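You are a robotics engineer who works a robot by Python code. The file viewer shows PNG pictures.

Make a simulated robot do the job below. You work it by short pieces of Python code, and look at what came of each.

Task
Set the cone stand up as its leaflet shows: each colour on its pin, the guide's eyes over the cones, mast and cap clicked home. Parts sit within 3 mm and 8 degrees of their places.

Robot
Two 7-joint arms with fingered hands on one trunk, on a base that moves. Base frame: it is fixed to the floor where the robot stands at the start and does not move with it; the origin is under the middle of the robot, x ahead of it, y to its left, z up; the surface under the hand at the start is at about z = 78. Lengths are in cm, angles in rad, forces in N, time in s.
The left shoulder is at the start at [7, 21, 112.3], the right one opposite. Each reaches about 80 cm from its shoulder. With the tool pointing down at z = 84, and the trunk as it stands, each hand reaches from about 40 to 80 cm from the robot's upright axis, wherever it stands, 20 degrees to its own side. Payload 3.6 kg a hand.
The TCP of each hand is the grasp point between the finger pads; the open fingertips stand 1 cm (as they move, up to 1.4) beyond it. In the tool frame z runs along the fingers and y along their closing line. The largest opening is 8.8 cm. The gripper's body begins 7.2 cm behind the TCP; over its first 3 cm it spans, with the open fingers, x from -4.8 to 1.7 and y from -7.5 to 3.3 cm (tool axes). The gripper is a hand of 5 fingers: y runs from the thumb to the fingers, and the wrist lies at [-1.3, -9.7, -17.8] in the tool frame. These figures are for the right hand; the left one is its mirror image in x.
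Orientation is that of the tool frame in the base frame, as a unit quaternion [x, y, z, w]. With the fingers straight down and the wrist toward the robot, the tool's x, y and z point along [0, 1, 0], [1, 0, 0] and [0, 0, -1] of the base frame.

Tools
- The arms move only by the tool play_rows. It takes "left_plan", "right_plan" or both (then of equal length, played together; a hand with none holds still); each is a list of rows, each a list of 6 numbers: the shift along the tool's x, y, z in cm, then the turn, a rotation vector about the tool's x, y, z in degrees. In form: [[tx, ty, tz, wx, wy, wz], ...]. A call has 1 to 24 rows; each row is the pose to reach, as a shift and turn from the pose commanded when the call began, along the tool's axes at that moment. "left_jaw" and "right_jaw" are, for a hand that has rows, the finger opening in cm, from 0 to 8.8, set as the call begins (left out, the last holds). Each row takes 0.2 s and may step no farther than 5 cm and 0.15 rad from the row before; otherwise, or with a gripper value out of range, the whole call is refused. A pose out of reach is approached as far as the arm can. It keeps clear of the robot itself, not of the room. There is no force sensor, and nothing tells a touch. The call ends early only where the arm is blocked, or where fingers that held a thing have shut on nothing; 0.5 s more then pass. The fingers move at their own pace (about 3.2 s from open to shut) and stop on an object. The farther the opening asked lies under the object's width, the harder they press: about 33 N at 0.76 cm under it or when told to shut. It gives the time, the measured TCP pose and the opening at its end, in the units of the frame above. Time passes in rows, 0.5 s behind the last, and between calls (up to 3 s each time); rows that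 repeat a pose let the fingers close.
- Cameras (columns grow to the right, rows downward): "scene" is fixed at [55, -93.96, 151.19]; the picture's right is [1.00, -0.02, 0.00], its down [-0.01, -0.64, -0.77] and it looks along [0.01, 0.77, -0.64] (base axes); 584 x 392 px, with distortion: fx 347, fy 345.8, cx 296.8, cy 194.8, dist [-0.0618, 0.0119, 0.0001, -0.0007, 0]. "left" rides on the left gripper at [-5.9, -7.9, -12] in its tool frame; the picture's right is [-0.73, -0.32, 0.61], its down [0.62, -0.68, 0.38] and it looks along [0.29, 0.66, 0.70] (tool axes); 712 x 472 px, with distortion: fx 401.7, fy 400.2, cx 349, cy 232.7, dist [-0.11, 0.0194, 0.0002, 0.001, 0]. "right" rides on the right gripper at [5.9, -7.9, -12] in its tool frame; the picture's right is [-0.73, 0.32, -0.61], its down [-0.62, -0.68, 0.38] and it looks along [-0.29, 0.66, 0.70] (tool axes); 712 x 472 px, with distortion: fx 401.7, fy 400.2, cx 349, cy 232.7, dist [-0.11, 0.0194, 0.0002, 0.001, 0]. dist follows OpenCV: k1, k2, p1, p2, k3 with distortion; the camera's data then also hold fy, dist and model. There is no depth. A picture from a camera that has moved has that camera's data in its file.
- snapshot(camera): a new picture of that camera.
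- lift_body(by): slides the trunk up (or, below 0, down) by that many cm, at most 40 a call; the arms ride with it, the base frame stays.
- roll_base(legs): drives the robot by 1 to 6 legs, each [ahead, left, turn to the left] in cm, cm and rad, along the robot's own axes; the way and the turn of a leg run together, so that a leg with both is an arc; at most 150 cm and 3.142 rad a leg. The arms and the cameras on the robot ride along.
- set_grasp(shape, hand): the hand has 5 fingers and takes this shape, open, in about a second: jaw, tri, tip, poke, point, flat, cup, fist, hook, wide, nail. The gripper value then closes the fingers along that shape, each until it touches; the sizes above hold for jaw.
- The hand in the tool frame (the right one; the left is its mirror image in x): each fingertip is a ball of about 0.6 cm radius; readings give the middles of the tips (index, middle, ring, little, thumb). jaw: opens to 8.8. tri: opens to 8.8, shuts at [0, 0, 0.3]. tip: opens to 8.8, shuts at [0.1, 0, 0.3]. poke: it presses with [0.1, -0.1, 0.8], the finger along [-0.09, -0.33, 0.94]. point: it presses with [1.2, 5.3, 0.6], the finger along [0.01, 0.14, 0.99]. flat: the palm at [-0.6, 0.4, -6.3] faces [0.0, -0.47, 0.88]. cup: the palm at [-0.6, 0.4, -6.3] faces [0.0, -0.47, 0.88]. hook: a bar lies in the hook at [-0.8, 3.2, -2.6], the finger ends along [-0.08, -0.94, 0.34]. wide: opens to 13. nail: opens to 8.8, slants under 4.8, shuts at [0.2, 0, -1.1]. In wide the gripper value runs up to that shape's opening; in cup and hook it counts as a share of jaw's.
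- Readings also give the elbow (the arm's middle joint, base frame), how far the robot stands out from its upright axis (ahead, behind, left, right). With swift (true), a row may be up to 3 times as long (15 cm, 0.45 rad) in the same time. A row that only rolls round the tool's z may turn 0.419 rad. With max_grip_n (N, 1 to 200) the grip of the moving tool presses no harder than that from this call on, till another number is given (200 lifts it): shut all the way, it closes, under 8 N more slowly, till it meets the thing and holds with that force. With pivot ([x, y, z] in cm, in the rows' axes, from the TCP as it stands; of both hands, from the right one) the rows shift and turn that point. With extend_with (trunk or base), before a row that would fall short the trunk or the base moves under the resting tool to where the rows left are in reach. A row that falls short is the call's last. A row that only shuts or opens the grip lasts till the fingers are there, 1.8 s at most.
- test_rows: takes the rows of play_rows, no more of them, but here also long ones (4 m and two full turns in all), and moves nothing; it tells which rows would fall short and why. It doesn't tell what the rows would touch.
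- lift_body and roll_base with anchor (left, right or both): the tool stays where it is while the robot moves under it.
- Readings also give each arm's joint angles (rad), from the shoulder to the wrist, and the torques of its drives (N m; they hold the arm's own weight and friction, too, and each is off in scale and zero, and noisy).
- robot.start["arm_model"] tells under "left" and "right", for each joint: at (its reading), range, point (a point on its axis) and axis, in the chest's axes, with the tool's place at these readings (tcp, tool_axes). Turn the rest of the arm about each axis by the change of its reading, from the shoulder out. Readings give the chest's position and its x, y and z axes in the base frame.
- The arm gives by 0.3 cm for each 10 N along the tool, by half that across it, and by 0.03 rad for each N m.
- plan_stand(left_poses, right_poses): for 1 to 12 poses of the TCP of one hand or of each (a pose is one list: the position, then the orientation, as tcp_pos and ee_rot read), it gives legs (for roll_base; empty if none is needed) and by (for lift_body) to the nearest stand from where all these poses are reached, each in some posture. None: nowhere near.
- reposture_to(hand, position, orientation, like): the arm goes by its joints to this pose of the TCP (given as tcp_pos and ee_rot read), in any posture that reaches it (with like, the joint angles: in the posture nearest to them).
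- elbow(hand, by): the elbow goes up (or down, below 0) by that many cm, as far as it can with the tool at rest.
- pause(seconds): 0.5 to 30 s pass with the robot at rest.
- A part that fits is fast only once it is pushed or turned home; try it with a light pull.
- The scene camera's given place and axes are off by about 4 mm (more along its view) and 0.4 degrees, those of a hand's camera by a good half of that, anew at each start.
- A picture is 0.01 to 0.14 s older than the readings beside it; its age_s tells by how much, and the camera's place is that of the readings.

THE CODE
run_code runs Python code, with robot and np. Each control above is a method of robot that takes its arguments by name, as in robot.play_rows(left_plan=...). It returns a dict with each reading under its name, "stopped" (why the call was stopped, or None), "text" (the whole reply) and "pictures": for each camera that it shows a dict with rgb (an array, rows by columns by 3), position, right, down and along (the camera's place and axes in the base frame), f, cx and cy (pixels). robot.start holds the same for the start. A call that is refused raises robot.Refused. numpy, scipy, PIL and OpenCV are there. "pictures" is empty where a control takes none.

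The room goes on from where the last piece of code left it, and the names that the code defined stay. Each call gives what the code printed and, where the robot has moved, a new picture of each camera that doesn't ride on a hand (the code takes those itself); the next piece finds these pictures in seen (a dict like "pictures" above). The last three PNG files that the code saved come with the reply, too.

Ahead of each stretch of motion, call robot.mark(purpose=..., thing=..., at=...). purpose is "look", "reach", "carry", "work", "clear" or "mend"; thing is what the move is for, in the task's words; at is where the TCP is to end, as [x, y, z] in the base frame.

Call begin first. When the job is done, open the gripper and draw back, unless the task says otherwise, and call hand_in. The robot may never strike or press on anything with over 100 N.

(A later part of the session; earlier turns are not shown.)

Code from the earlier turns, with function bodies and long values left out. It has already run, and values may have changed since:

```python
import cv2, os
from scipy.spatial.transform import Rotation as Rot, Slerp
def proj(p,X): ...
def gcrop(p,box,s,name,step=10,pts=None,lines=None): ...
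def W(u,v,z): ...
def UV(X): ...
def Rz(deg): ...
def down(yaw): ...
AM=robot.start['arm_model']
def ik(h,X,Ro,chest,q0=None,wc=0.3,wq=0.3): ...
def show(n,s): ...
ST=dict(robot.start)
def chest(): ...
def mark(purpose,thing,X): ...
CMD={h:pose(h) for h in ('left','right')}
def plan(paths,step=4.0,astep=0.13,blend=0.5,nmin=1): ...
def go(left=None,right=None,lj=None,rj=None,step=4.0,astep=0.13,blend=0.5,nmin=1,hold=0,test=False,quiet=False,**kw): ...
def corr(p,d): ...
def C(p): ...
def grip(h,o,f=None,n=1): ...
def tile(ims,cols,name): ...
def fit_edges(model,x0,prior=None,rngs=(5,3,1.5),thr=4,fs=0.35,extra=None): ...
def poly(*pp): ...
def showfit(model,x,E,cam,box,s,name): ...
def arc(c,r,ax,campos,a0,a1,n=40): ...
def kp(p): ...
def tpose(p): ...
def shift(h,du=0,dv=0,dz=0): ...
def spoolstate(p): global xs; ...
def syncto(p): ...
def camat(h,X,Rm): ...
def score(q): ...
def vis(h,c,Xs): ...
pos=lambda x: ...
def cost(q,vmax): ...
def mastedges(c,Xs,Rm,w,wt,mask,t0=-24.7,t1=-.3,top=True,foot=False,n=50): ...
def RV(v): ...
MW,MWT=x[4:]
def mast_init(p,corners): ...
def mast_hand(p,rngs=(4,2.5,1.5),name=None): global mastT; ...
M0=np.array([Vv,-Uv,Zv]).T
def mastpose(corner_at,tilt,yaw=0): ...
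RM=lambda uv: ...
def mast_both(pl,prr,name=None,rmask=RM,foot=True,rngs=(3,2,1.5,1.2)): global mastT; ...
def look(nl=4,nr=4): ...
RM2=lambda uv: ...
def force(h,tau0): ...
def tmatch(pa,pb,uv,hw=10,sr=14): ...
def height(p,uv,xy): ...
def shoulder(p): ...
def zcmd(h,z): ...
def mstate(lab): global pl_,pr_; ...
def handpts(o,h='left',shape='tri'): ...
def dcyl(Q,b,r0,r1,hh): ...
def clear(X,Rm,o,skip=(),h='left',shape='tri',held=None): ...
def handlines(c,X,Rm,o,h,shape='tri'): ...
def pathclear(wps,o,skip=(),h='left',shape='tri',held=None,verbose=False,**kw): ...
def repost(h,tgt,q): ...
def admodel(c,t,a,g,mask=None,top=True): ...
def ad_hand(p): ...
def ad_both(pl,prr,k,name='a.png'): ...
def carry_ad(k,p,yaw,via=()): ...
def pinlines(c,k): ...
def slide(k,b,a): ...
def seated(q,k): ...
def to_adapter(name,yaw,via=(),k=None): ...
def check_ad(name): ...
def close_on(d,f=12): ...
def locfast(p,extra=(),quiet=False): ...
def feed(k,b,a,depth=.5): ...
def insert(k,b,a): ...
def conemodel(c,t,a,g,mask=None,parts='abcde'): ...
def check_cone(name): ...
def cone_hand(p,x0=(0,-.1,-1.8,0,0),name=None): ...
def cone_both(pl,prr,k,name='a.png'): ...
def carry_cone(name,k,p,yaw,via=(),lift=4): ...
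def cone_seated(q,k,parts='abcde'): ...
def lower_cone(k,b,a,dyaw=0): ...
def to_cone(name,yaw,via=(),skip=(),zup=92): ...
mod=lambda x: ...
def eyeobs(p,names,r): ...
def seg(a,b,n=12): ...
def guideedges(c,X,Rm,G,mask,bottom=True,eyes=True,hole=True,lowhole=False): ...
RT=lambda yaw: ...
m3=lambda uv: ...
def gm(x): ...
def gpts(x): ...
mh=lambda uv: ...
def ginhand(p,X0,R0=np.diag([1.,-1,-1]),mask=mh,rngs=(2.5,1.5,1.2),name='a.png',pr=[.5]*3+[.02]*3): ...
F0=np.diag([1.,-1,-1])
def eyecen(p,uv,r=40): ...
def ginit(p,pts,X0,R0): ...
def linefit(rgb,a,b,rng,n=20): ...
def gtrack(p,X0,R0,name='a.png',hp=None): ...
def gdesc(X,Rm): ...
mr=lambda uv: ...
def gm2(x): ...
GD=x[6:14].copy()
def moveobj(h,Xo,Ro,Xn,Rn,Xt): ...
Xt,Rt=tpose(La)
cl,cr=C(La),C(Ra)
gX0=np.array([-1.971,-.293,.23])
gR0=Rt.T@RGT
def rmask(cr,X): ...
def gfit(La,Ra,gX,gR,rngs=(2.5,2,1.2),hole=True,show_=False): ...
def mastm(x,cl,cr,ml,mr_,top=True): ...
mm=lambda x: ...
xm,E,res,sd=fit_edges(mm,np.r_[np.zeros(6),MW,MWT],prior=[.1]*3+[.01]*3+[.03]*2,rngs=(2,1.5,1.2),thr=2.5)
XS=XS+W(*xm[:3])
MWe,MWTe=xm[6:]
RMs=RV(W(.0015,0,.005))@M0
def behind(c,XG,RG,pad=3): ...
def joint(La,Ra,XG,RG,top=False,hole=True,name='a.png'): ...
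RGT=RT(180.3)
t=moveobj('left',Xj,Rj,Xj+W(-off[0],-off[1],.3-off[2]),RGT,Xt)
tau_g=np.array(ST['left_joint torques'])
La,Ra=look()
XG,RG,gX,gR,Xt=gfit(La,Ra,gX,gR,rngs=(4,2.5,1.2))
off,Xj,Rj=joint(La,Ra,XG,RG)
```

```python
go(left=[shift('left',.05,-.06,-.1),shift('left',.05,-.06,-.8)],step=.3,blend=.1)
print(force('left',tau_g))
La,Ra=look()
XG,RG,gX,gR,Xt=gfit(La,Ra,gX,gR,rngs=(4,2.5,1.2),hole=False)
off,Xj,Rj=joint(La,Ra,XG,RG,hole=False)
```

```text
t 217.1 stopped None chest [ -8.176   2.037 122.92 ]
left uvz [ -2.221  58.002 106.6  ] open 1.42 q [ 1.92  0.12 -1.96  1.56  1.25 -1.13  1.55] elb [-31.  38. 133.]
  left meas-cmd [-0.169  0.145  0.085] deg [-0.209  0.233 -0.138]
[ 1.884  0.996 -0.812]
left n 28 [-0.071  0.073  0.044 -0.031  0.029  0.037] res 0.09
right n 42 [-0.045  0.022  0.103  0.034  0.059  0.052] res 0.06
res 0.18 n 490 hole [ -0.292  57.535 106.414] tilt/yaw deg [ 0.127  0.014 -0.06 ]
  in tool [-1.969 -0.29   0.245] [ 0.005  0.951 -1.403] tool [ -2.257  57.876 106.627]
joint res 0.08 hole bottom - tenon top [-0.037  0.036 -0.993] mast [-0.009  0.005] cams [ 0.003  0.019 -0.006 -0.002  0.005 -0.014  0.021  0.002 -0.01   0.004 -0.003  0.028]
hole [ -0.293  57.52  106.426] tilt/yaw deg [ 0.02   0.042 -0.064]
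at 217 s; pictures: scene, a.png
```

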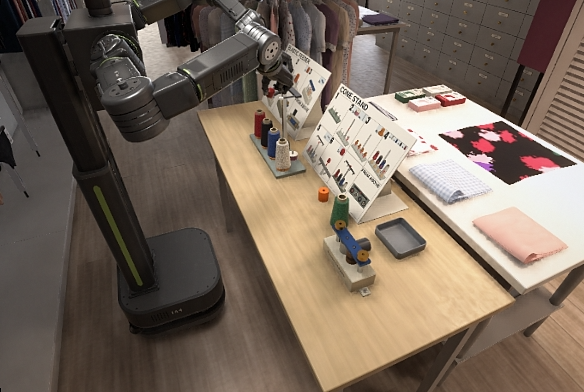

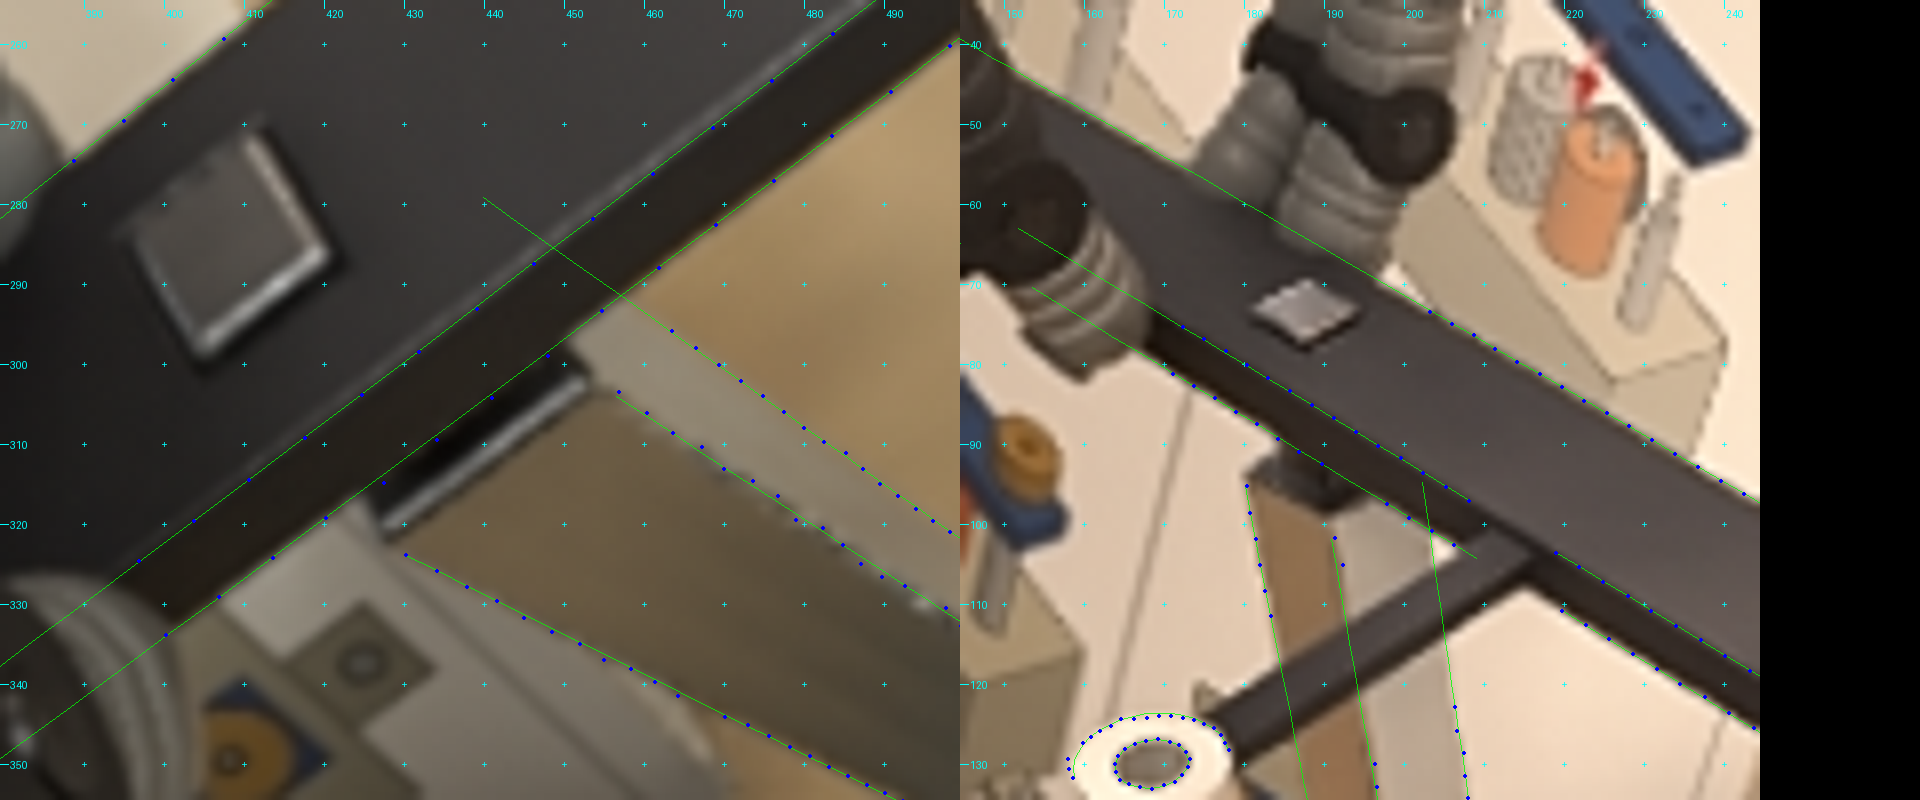

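```python
go(left=[shift('left',.03,-.03,-1.03)],step=.35)
print(force('left',tau_g))
La,Ra=look()
XG,RG,gX,gR,Xt=gfit(La,Ra,gX,gR,rngs=(4,2.5,1.2),hole=False)
off,Xj,Rj=joint(La,Ra,XG,RG,hole=False)
gcrop(Ra,(270,240,400,380),8,'b.png')
print(ST['right_fingertips'],UV(CMD['right'][1].T))
```

```text
t 218.4 stopped None chest [ -8.167   2.034 122.92 ]
left uvz [ -2.099  57.824 105.63 ] open 1.42 q [ 1.9   0.12 -1.97  1.56  1.23 -1.12  1.57] elb [-30.  38. 132.]
  left meas-cmd [-0.076 -0.003  0.145] deg [-0.209  0.233 -0.138]
[-0.421 -0.606  0.744]
left n 30 [-0.054  0.128  0.055 -0.012 -0.039 -0.036] res 0.11
right n 43 [-0.039  0.009  0.102  0.023  0.045  0.047] res 0.08
res 0.17 n 495 hole [ -0.227  57.504 105.361] tilt/yaw deg [-0.023 -0.094 -0.95 ]
  in tool [-1.945 -0.318  0.24 ] [ 0.17   0.818 -0.522] tool [ -2.167  57.872 105.571]
joint res 0.08 hole bottom - tenon top [ 0.018  0.002 -2.038] mast [0.002 0.001] cams [-0.008  0.022 -0.009  0.     0.025 -0.034  0.031  0.012 -0.02   0.008  0.003  0.019]
hole [ -0.229  57.484 105.381] tilt/yaw deg [-0.118 -0.051 -0.931]
[[0.73, 1.21, 0.27], [-0.68, 1.28, 0.27], [-2.06, -0.33, -5.49], [-3.12, -0.39, -5.89], [-0.02, -1.33, 0.21]] [[-0.871 -0.156  0.467]
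 [-0.23   0.967 -0.106]
 [-0.435 -0.2   -0.878]]
at 218 s; pictures: scene, a.png, b.png
```

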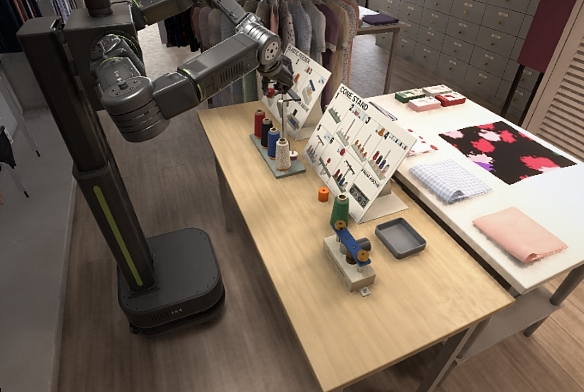

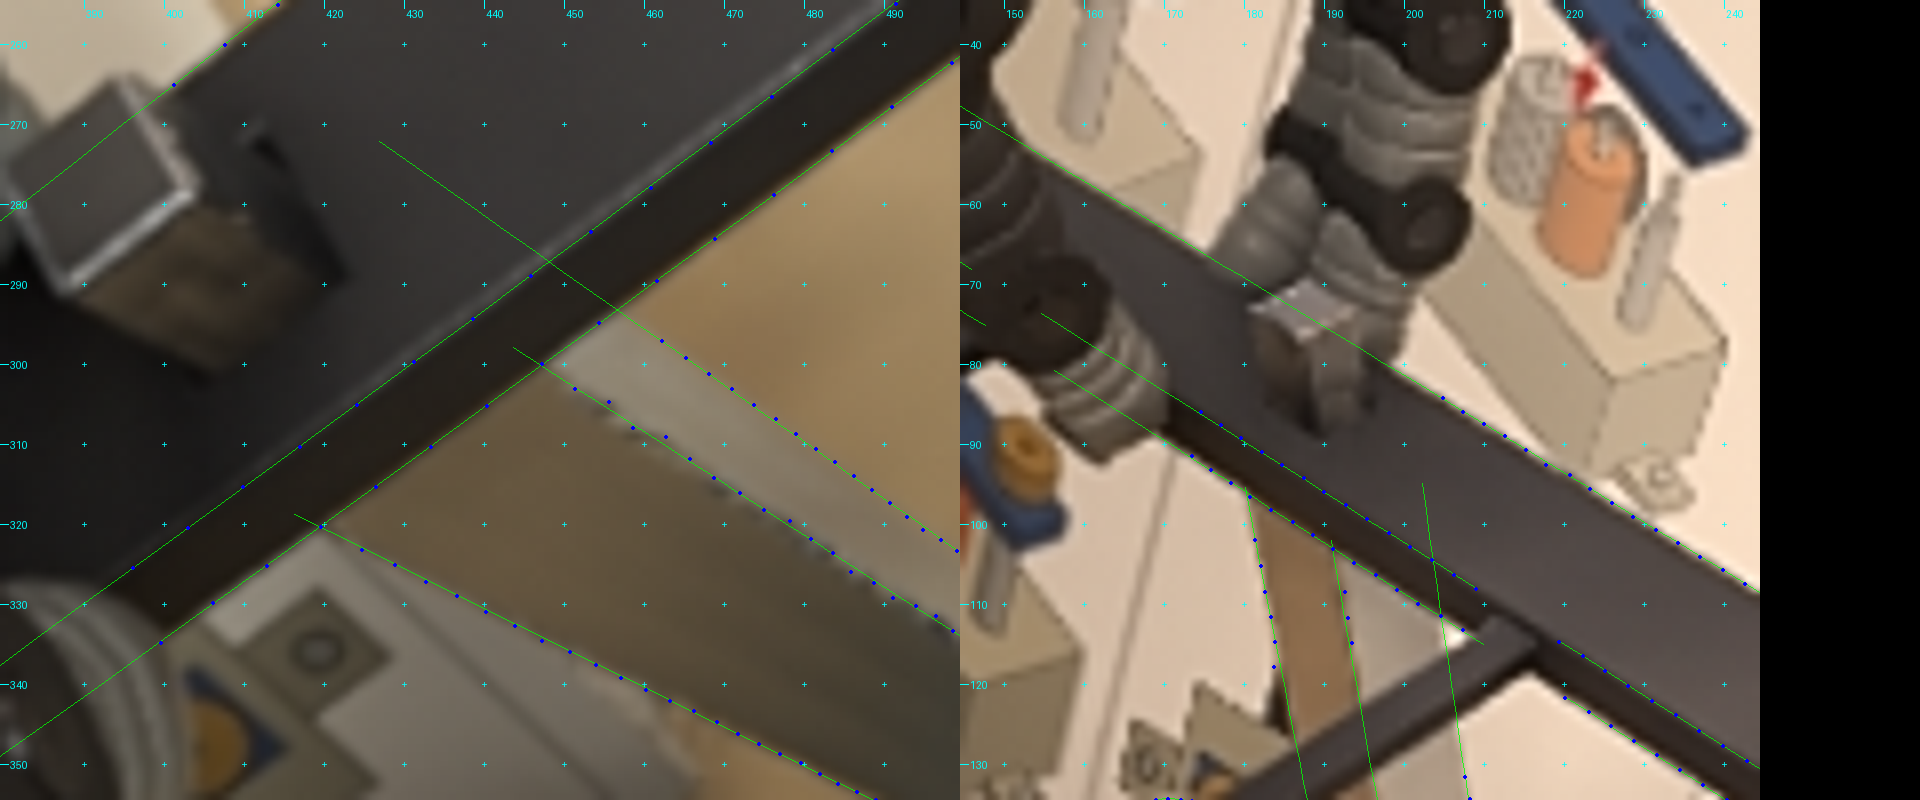

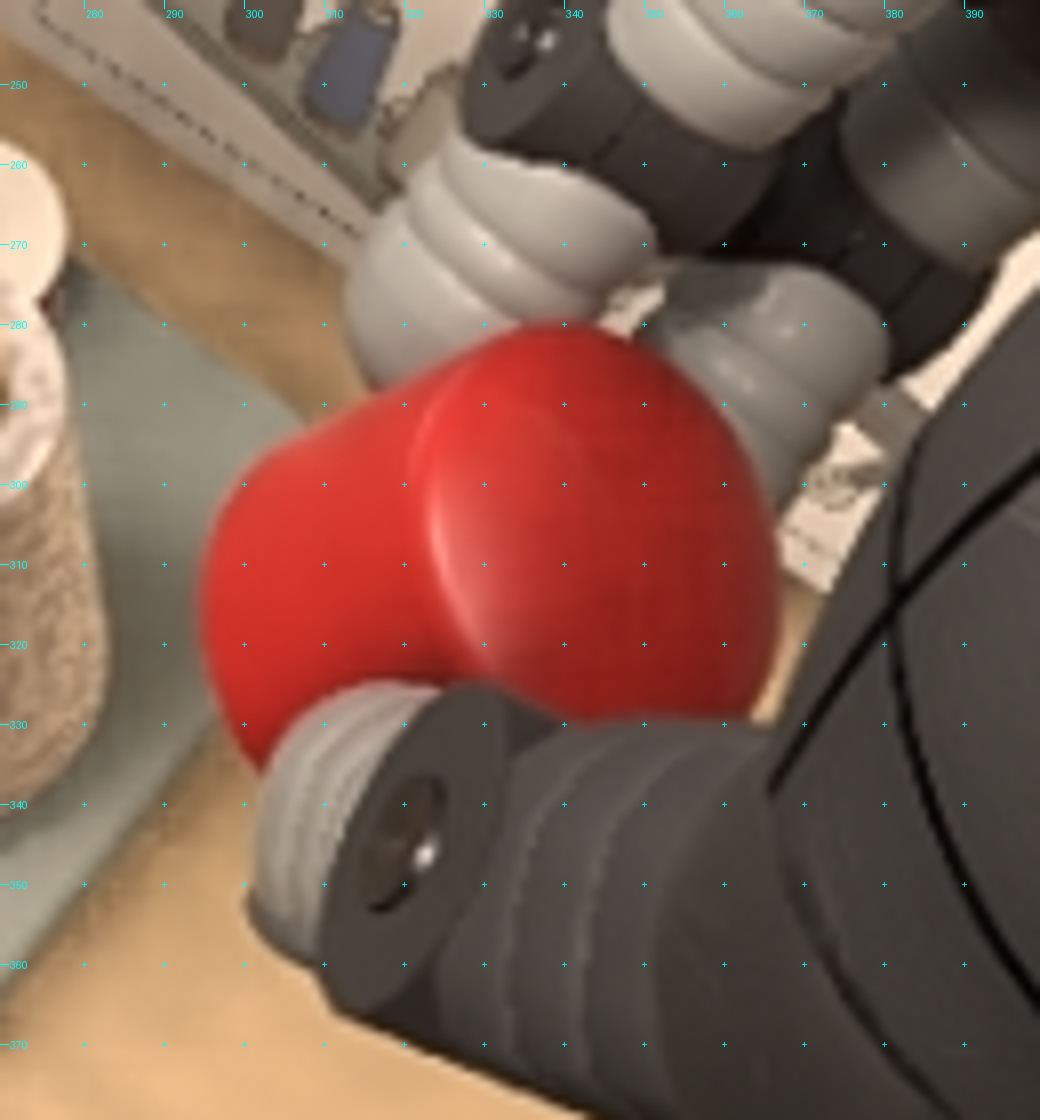

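```python
TT=XS+np.array([0,0,2.])
ql=np.array(ST['left_joint angles']); qr=np.array(ST['right_joint angles'])
for X,y in [(W(-18,55,110),-65),(W(-18,52,110),-55),(W(-17,50,110),-45)]:
    s=ik('left',X,down(y),chest(),ql); show('L%d'%y,s); c=camat('left',X,down(y)); print('   ',UV(TT-c['position']),proj(c,[TT,TT+[0,0,4]]))
for y in (5,15,25,35,45):
    for z in (110,106.3):
        s=ik('right',np.r_[TT[:2],z],down(y),chest(),qr); show('R%d %.0f'%(y,z),s)
print(AM['right']['range'])
```

```text
L-65 q [ 1.85  0.78 -1.79  1.71  1.94 -0.89 -0.29] err 0.00 0.0 marg 0.53 elb [-49.  32. 129.] wr [-27.  52. 128.]
    [ 22.482  11.17  -15.597] [[361.165  79.33 ]
 [324.059  39.741]]
L-55 q [ 2.18  0.76 -2.19  1.92  1.92 -0.63  0.02] err 0.00 0.0 marg 0.38 elb [-48.  29. 135.] wr [-27.  47. 128.]
    [ 20.901  14.859 -15.597] [[363.032  71.719]
 [326.534  31.876]]
L-45 q [ 1.83  0.86 -1.72  2.06  1.46 -0.95  0.49] err 0.00 0.0 marg 0.46 elb [-51.  30. 128.] wr [-25.  44. 128.]
    [ 18.225  17.264 -15.597] [[375.004  65.972]
 [338.887  24.577]]
R5 110 q [ 2.1   0.52 -2.08  1.84 -1.84  1.01 -1.8 ] err 0.00 0.0 marg 0.40 elb [ 26.  34. 136.] wr [  2.  48. 128.]
R5 106 q [ 1.99  0.54 -2.06  1.85 -1.96  1.02 -1.75] err 0.00 0.0 marg 0.39 elb [ 26.  35. 133.] wr [  2.  48. 124.]
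R15 110 q [ 2.08  0.57 -2.06  1.83 -1.8   0.92 -2.02] err 0.00 0.0 marg 0.50 elb [ 27.  33. 135.] wr [  3.  48. 128.]
R15 106 q [ 2.01  0.57 -2.09  1.85 -1.91  0.88 -1.94] err 0.00 0.0 marg 0.47 elb [ 27.  34. 133.] wr [  3.  48. 124.]
R25 110 q [ 1.94  0.65 -1.89  1.81 -1.78  0.94 -2.29] err 0.00 0.0 marg 0.47 elb [ 29.  34. 131.] wr [  5.  49. 128.]
R25 106 q [ 1.88  0.65 -1.92  1.83 -1.88  0.89 -2.24] err 0.00 0.0 marg 0.52 elb [ 29.  34. 130.] wr [  5.  49. 124.]
R35 110 q [ 1.87  0.69 -1.81  1.78 -1.69  0.92 -2.57] err 0.00 0.0 marg 0.43 elb [ 30.  33. 130.] wr [  6.  50. 128.]
R35 106 q [ 1.79  0.69 -1.82  1.79 -1.79  0.87 -2.53] err 0.00 0.0 marg 0.47 elb [ 30.  34. 128.] wr [  6.  50. 124.]
R45 110 q [ 1.81  0.7  -1.73  1.73 -1.57  0.91 -2.86] err 0.00 0.0 marg 0.14 elb [ 31.  34. 128.] wr [  7.  52. 128.]
R45 106 q [ 1.74  0.71 -1.76  1.74 -1.64  0.85 -2.83] err 0.00 0.0 marg 0.17 elb [ 31.  34. 127.] wr [  7.  52. 124.]
[[-1.15192, 2.96706], [-0.40143, 2.56563], [-2.56563, 2.56563], [0.03491, 2.51327], [-2.86234, 2.86234], [-1.41372, 1.41372], [-3.00197, 3.00197]]
at 218 s; pictures: none, as the robot has not moved
```

```python
t=moveobj('left',Xj,Rj,Xj,Rz(1.1)@Rj,Xt)
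go(left=[t],quiet=True)
LV=(W(-18.5,54.5,110),down(-65))
mark('clear','guide',LV[0])
grip('left',3.4)
La,Ra=look()
Xt,Rt=tpose(La)
XG,RG,gX,gR,Xt=gfit(La,Ra,Rt.T@(Xj-Xt),Rt.T@RT(180.1),rngs=(7,4,2.5,1.2),hole=False,show_=True)
paths={'left':[shift('left',-.5,0,3.5),LV],'right':[(W(8,54,112.5),RV(W(-.05,.12,0))@down(20)),(np.r_[TT[:2],109.2],down(22))]}
pl=plan(paths,4,.13,.5); Pl=handpts(3.4,'left'); Pr=handpts(2,'right')
for (a,A),(b,B) in zip(pl['left'],pl['right']):
    Ql=a+Pl[:,:3]@A.T; Qr=b+Pr[:,:3]@B.T
    print(UV(a).round(1),UV(b).round(1),'gap %.1f'%(np.linalg.norm(Ql[:,None]-Qr[None],axis=2)-Pl[:,3][:,None]-Pr[:,3]).min(),'low %.1f %.1f'%((Ql[:,2]-Pl[:,3]).min(),(Qr[:,2]-Pr[:,3]).min()))
go(**paths,test=True)
```

```text
left t 221.1 open 3.39 [[-0.76, 2.3, 0.27], [0.81, 2.35, 0.34], [2.1, -0.58, -4.69], [3.09, -0.68, -5.23], [0.01, -2.4, 0.21]] None
left n 28 [-0.085  0.021 -0.084 -0.104 -0.038 -0.021] res 0.11
right n 42 [-0.041  0.009  0.099  0.021  0.056  0.048] res 0.07
res 0.07 n 503 hole [ -0.267  57.466 105.342] tilt/yaw deg [ 0.453 -0.101  1.236]
  in tool [-1.947 -0.276  0.213] [-0.032  0.857 -1.364] tool [ -2.216  57.745 105.524]
[ -2.3  57.8 106.9] [ 21.8  45.5 113.7] gap 14.8 low 106.0 112.3
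[ -3.2  57.6 108.7] [ 19.9  46.7 113.5] gap 14.7 low 107.7 112.2
[ -4.8  57.3 109.1] [ 17.6  48.  113.3] gap 15.3 low 108.2 112.0
[ -6.6  57.  109.2] [ 15.4  49.4 113.1] gap 15.3 low 108.3 111.9
[ -8.3  56.6 109.3] [ 13.2  50.8 112.9] gap 15.4 low 108.4 111.8
[ -9.9  56.3 109.5] [ 11.   52.1 112.7] gap 15.0 low 108.5 111.6
[-11.7  55.9 109.6] [  8.8  53.5 112.4] gap 13.6 low 108.6 111.4
[-13.4  55.6 109.7] [  6.5  54.6 111.8] gap 12.4 low 108.7 110.8
[-15.1  55.2 109.8] [  4.2  55.6 111. ] gap 11.5 low 108.8 110.0
[-16.8  54.9 109.9] [  2.   56.5 110.1] gap 11.0 low 108.9 109.1
[-18.   54.6 110. ] [  0.5  57.2 109.5] gap 10.9 low 109.0 108.5
[-18.5  54.5 110. ] [ -0.2  57.5 109.2] gap 10.8 low 109.0 108.3
12 rows: every row is in reach
left fingertips at the last pose, as now bent (base frame): [[44.8, 35.2, 109.8], [45.9, 36.4, 109.7], [44.7, 39.3, 114.8], [45.3, 40.1, 115.3], [42.0, 39.0, 109.8]]
right fingertips at the last pose, as now bent (base frame): [[53.6, 23.0, 108.9], [54.6, 22.0, 109.0], [54.4, 19.9, 114.7], [55.1, 19.1, 115.1], [52.2, 20.8, 109.0]]
at 221 s; pictures: scene, c.png
```

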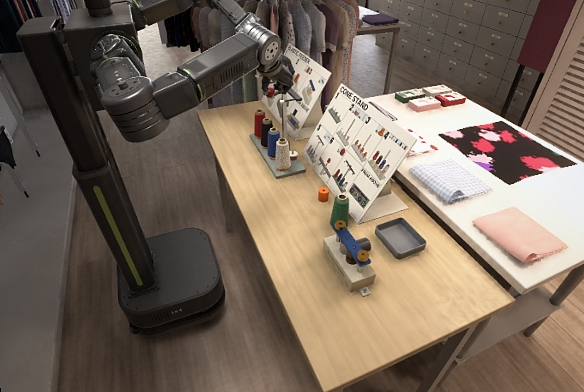

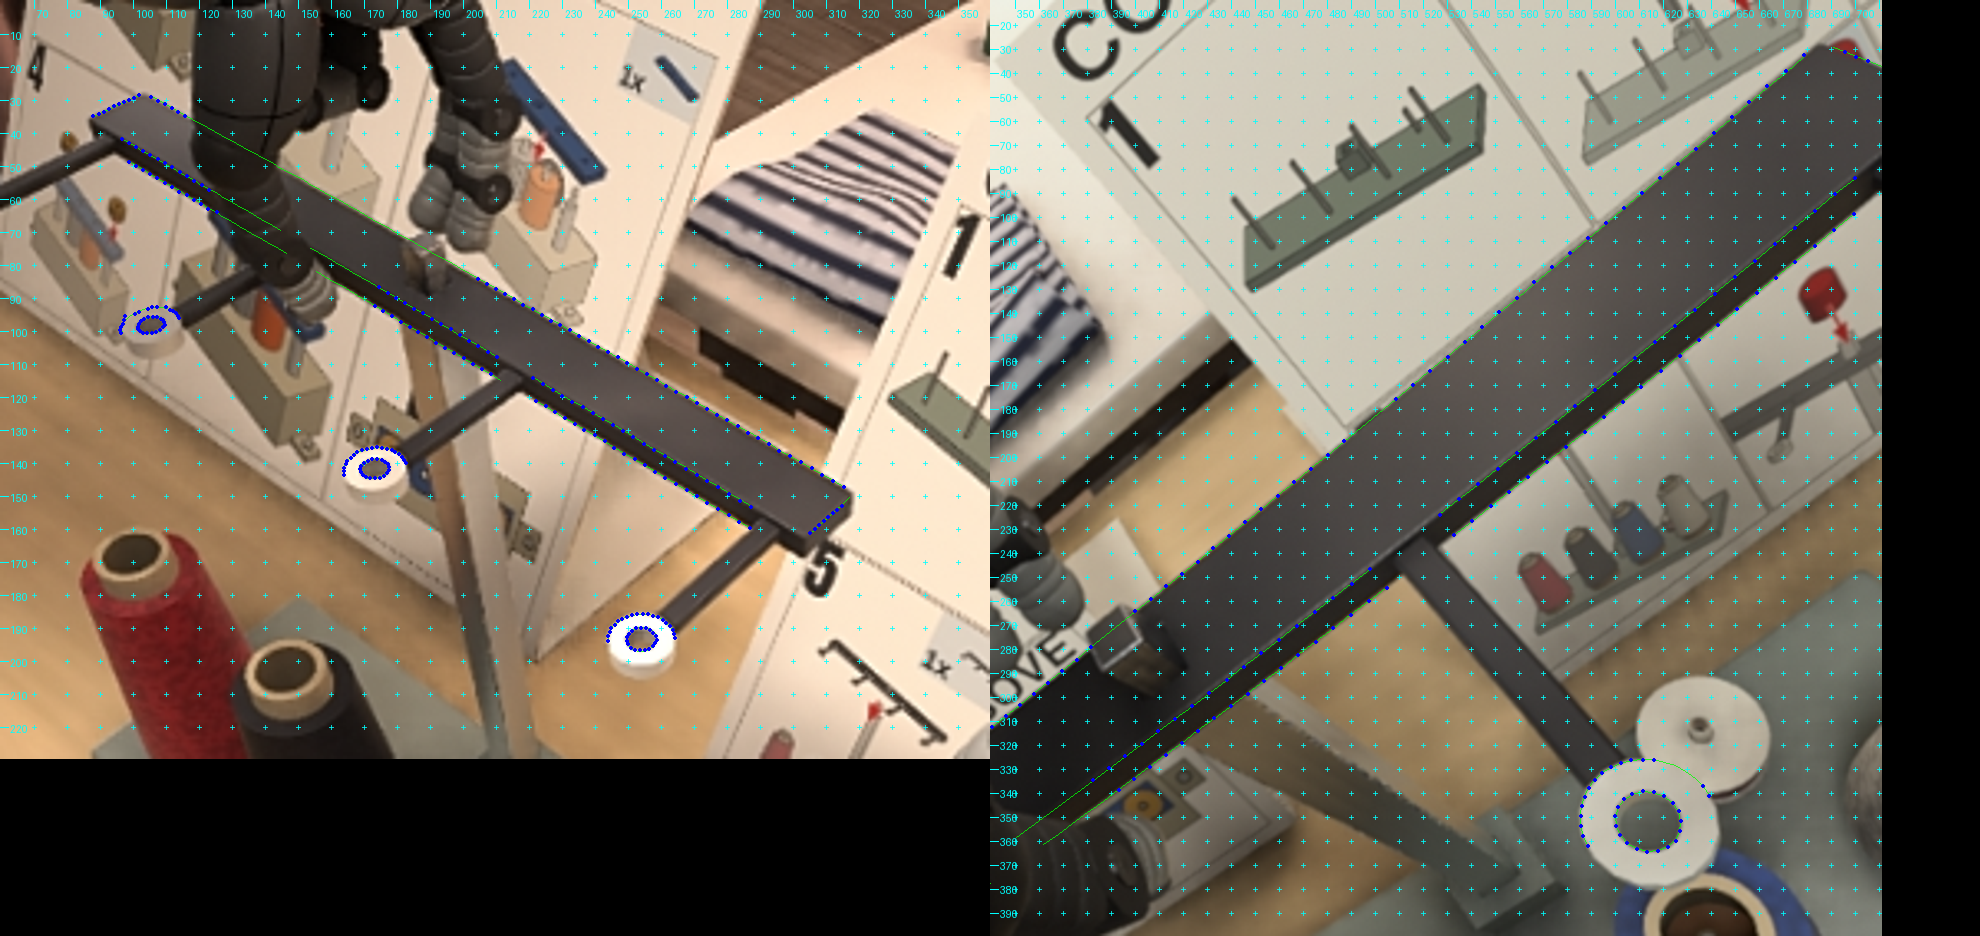

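```python
mark('carry','cap',np.r_[TT[:2],106.8])
go(**paths)
La,Ra=look()
gcrop(La,(0,0,712,472),2.2,'a.png',50); gcrop(Ra,(0,0,712,472),2.2,'b.png',50)
cl,cr=C(La),C(Ra)
tile([gcrop(c,(int(h[0])-50,int(h[1])-65,int(h[0])+60,int(h[1])+45),9,None,lines=[proj(c,X) for _,X,_ in mastedges(c,XS,RMs,MWe,MWTe,None)]) for c in (cl,cr) for h in [proj(c,TT+[0,0,.8])[0]]],2,'c.png')
```

```text
t 224.1 stopped None chest [ -8.316   2.147 123.02 ]
left uvz [-18.738  54.522 110.1  ] open 3.39 q [ 1.84  0.8  -1.77  1.76  1.91 -0.9  -0.26] elb [-50.  31. 128.]
right uvz [ -0.453  57.416 109.11 ] open 1.58 q [ 1.9   0.66 -1.85  1.84 -1.85  0.99 -2.21] elb [ 29.  33. 131.]
  left meas-cmd [-0.238  0.022  0.1  ] deg [ 0.003 -0.115 -0.032]
  right meas-cmd [-0.204 -0.066 -0.09 ] deg [-0.081 -0.081 -0.112]
left n 38 [ 0.078 -0.197  0.177  0.029 -0.057  0.035] res 0.11
right n 47 [ 0.056 -0.016 -0.017 -0.001 -0.112  0.037] res 0.10
at 224 s; pictures: scene, a.png, b.png, c.png
```

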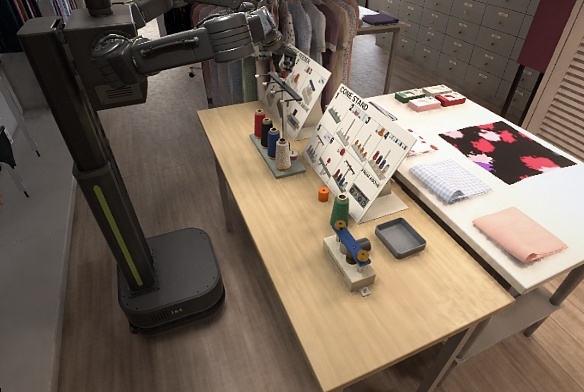

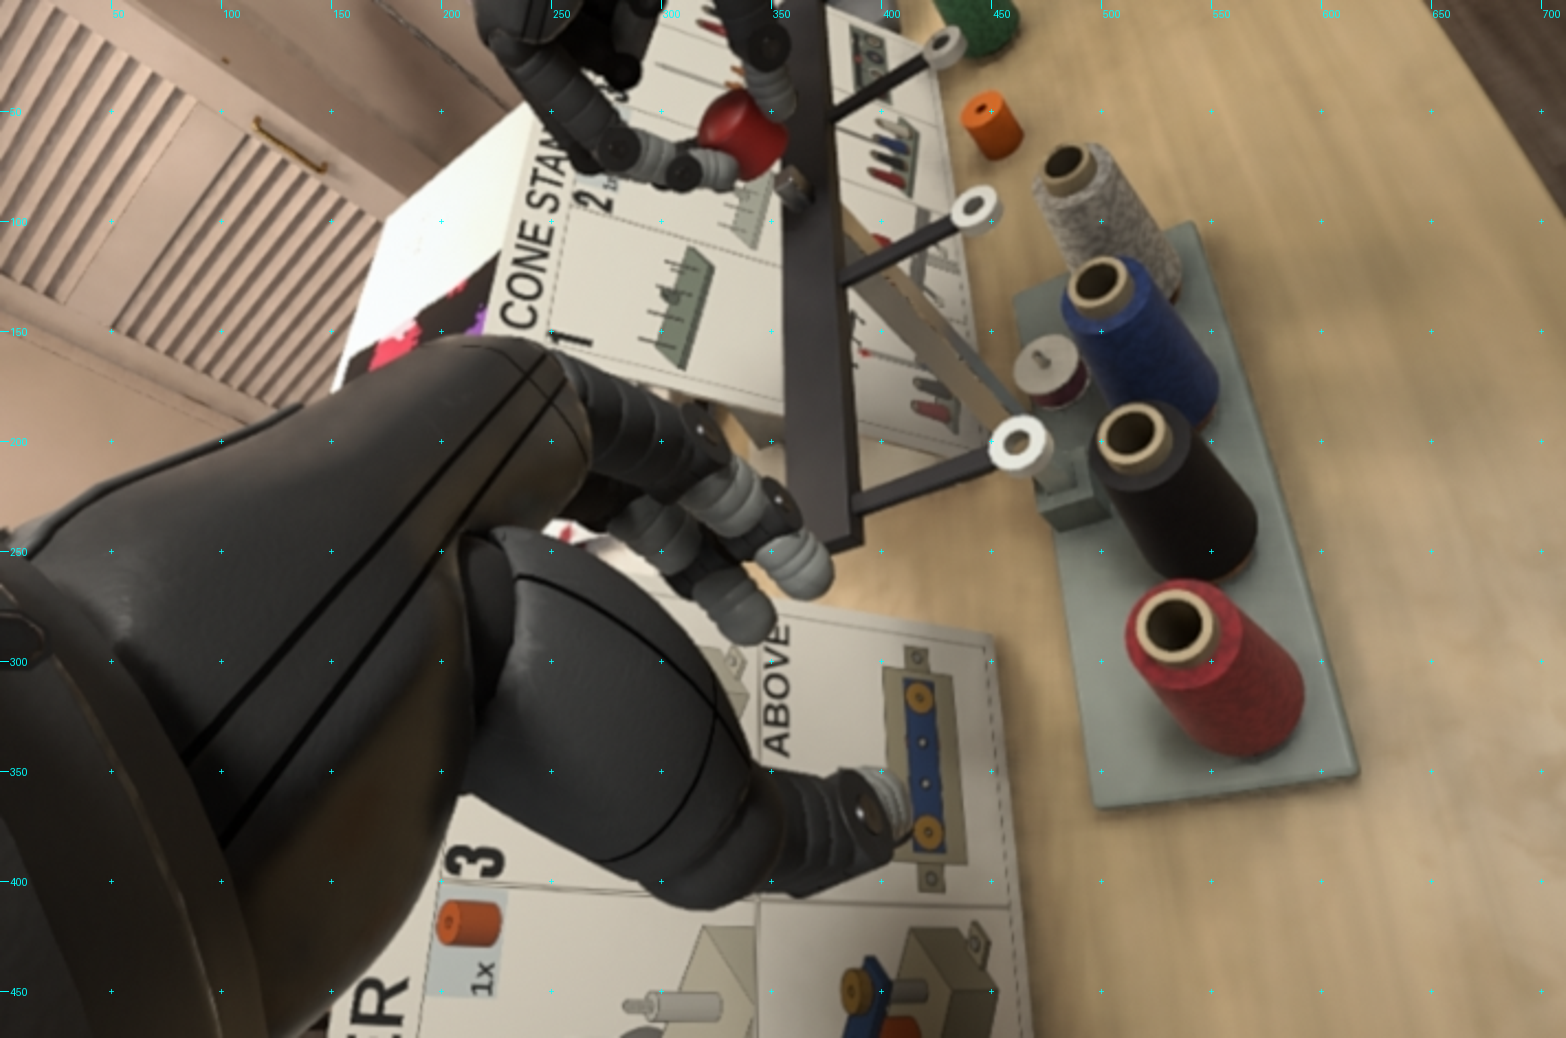

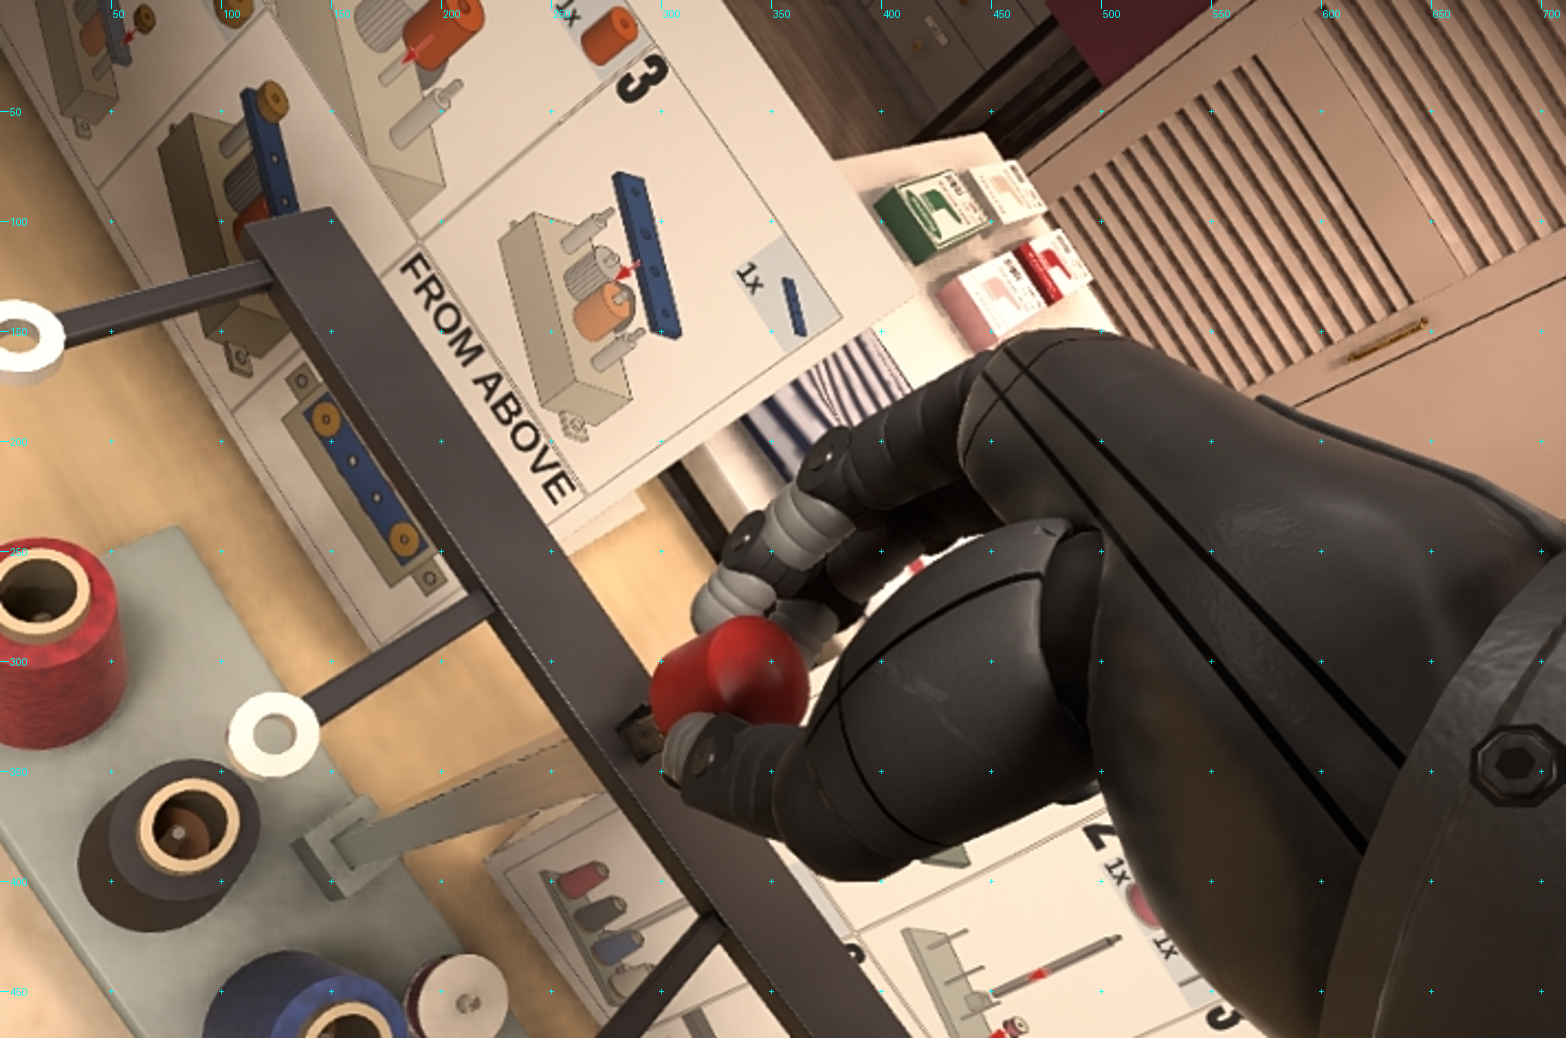

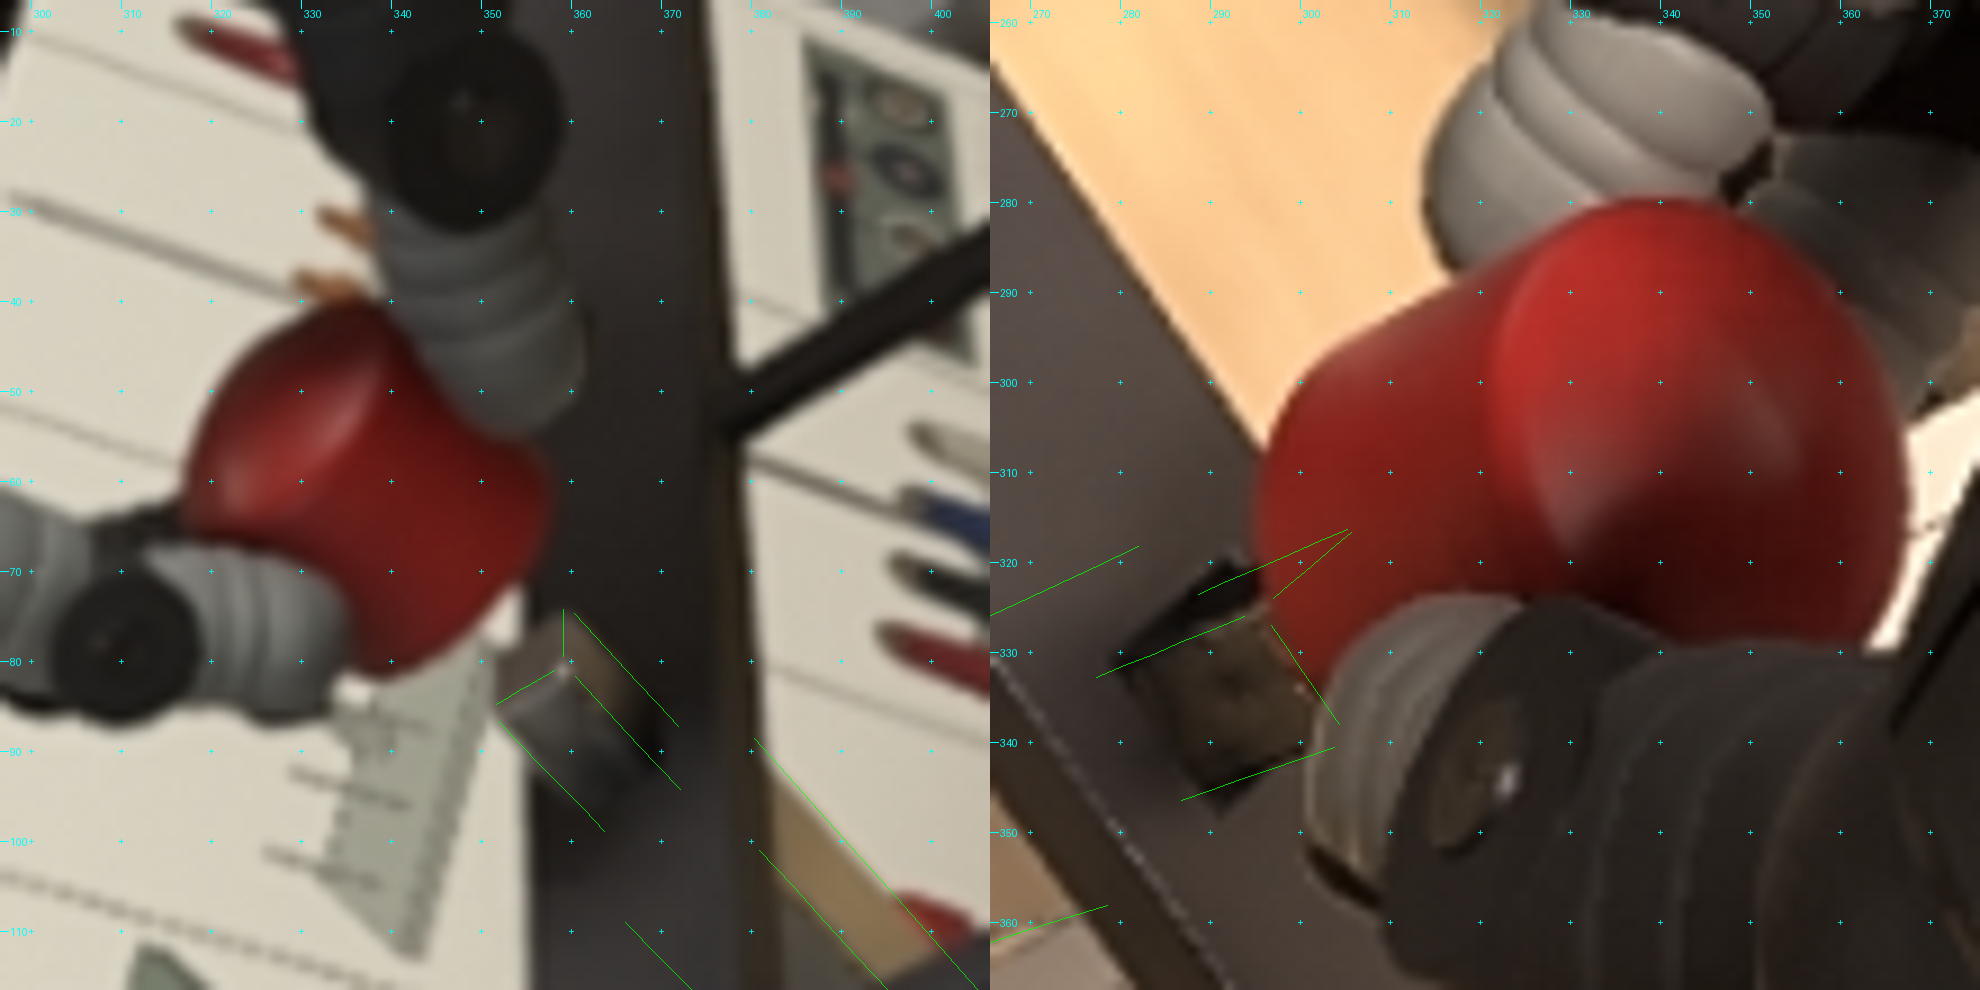

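```python
def redimg(rgb):
    a=rgb.astype(float); return a
def capedges(c,X,ax,Rr,H,ft,fb,mask):
    o=[]; cp=c['position']
    for cc,f,a0,a1,sg in [(X+fb*ax,fb,-80,80,-1),(X+(H-ft)*ax,ft,95,265,1)]:
        P=arc(cc,Rr-f,ax,cp,a0,a1,36); e=(P-cc)/(Rr-f); t=np.cross(ax,e); n=np.cross(t,P-cp); n/=np.linalg.norm(n,axis=1)[:,None]; n*=np.sign((n*e).sum(1))[:,None]
        o.append((c,P+f*n,mask))
    d=cp-X; d-=ax*(d@ax); a=np.degrees(np.arccos(Rr/np.linalg.norm(d)))
    for s in (-a,a):
        p=arc(X,Rr,ax,cp,s,s,1)[0]; o.append((c,p+np.outer(np.linspace(fb+.05,H-ft-.05,16),ax),mask))
    return o
def fingmask(c,Xt,Rt,tips):
    """off where a finger of the right hand stands in front of the cap"""
    o=[]
    for k in ((4,) if np.linalg.norm(c['position']-Xt)<17 else (0,4)):
        t=tips[k]; s=-1 if k==4 else 1
        for dz in (-.12,.3,.7,1.2,1.7):
            P=Xt+Rt@(t+np.array([0,s*max(dz,0)*.45,-dz])); o.append((proj(c,P)[0],.72*400/((P-c['position'])@c['along'])))
    return lambda uv:np.all([np.linalg.norm(uv-a,axis=1)>r for a,r in o],0)
handl=poly([(0,230),(190,145),(260,145),(330,175),(365,215),(384,250),(380,275),(350,297),(345,340),(420,340),(420,390),(330,420),(200,472),(0,472)])
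handr=poly([(712,250),(500,140),(440,150),(360,190),(305,275),(288,305),(295,360),(380,408),(440,400),(520,472),(712,472)])
CP=np.array([1.08,1.8,.25,.1])
def capfit(La,Ra,cX,cA,XG,RG,free=False,rngs=(3,2,1.2),name='a.png'):
    cl0,cr0=C(La),C(Ra); Xt,Rt=tpose(Ra); X0=Xt+Rt@cX; A0=Rt@cA
    fl,fr=fingmask(cl0,Xt,Rt,Ra['tips']),fingmask(cr0,Xt,Rt,Ra['tips'])
    bl,br=behind(cl0,XG,RG),behind(cr0,XG,RG)
    gl=lambda uv:~handl(uv)&~((uv[:,0]<372)&(uv[:,1]<105))&fl(uv); gr=lambda uv:~handr(uv)
    def cam(c,d): return corr(c,np.r_[d[:3],np.degrees(d[1]/42)+d[3],-np.degrees(d[0]/42)+d[4],d[5]])
    def mod(x):
        X=XG+W(*x[:3]); Rm=RV(W(*x[3:6]))@RG; cl=cam(cl0,x[8:14]); cr=cam(cr0,x[14:20]); Xs=XS+W(x[6],x[7],0); Rs=RV(W(-x[7]/23,x[6]/23,0))@RMs
        Xc=X0+W(*x[20:23]); A=RV(W(x[23],x[24],0))@A0; cp=CP+x[25:29]
        return capedges(cl,Xc,A,*cp,fl)+capedges(cr,Xc,A,*cp,fr)+guideedges(cl,X,Rm,GD,gl,hole=False)+guideedges(cr,X,Rm,GD,gr,hole=False)+mastedges(cl,Xs,Rs,MWe,MWTe,bl,t0=-18,top=False)+mastedges(cr,Xs,Rs,MWe,MWTe,br,t0=-18,top=False)
    x,E,res,sd=fit_edges(mod,np.zeros(29),prior=[.1]*3+[.03]*3+[.03]*2+([.03]*3+[.02,.02,.04])*2+[.3]*3+[.05]*2+([.05,.05,.1,.1] if free else [1e-3]*4),rngs=rngs,thr=4)
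    X=XG+W(*x[:3]); Rm=RV(W(*x[3:6]))@RG; Xs=XS+W(x[6],x[7],0); Xc=X0+W(*x[20:23]); A=RV(W(x[23],x[24],0))@A0
    off=UV(Xc-(Xs+2*RMs[:,2])); rc=np.concatenate([(((proj(c,P)-e)*n).sum(1))[ok] for (c,P,_),(e,n,ok) in list(zip(mod(x),E))[:8]])
    print('res %.2f cap res %.2f'%(res,np.median(abs(rc))),'cap bottom - tenon top',off,'+-',sd[20:23],'z %.3f'%Xc[2],'axis deg',np.degrees(UV(A)[:2]),'dims',CP+x[25:29]); print('  mast',x[6:8],'cams',x[8:20]); gdesc(X,Rm)
    print('  in tool',Rt.T@(Xc-Xt),Rt.T@A,'tool',UV(Xt),'cap over guide %.3f'%(Xc[2]-X[2]))
    if name: tile([showfit(mod,x,E,c,(int(h[0])-55,int(h[1])-50,int(h[0])+55,int(h[1])+50),9,None) for c in (cl0,cr0) for h in [proj(c,Xc)[0]]],2,name)
    return dict(off=off,X=Xc,A=A,cX=Rt.T@(Xc-Xt),cA=Rt.T@A,XG=X,RG=Rm,Xt=Xt,CP=CP+x[25:29])
f=capfit(La,Ra,np.array([-.1,0,1.45]),np.array([0,0,-1.]),XG,RG,free=True,rngs=(4,3,2,1.2))
```

```text
res 0.13 cap res 0.16 cap bottom - tenon top [-0.151 -0.113  1.282] +- [0.016 0.021 0.035] z 107.901 axis deg [-0.815  0.537] dims [ 1.08   1.792  0.087 -0.073]
  mast [-0.03   0.008] cams [-0.026 -0.005  0.001  0.013  0.021  0.004 -0.012  0.013  0.008  0.006  0.006 -0.025]
hole [ -0.24   57.488 105.335] tilt/yaw deg [ 0.508 -0.049  1.32 ]
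  in tool [-0.12  -0.043  1.227] [ 0.011  0.012 -1.   ] tool [ -0.557  57.373 109.127] cap over guide 2.566
at 224 s; pictures: a.png
```

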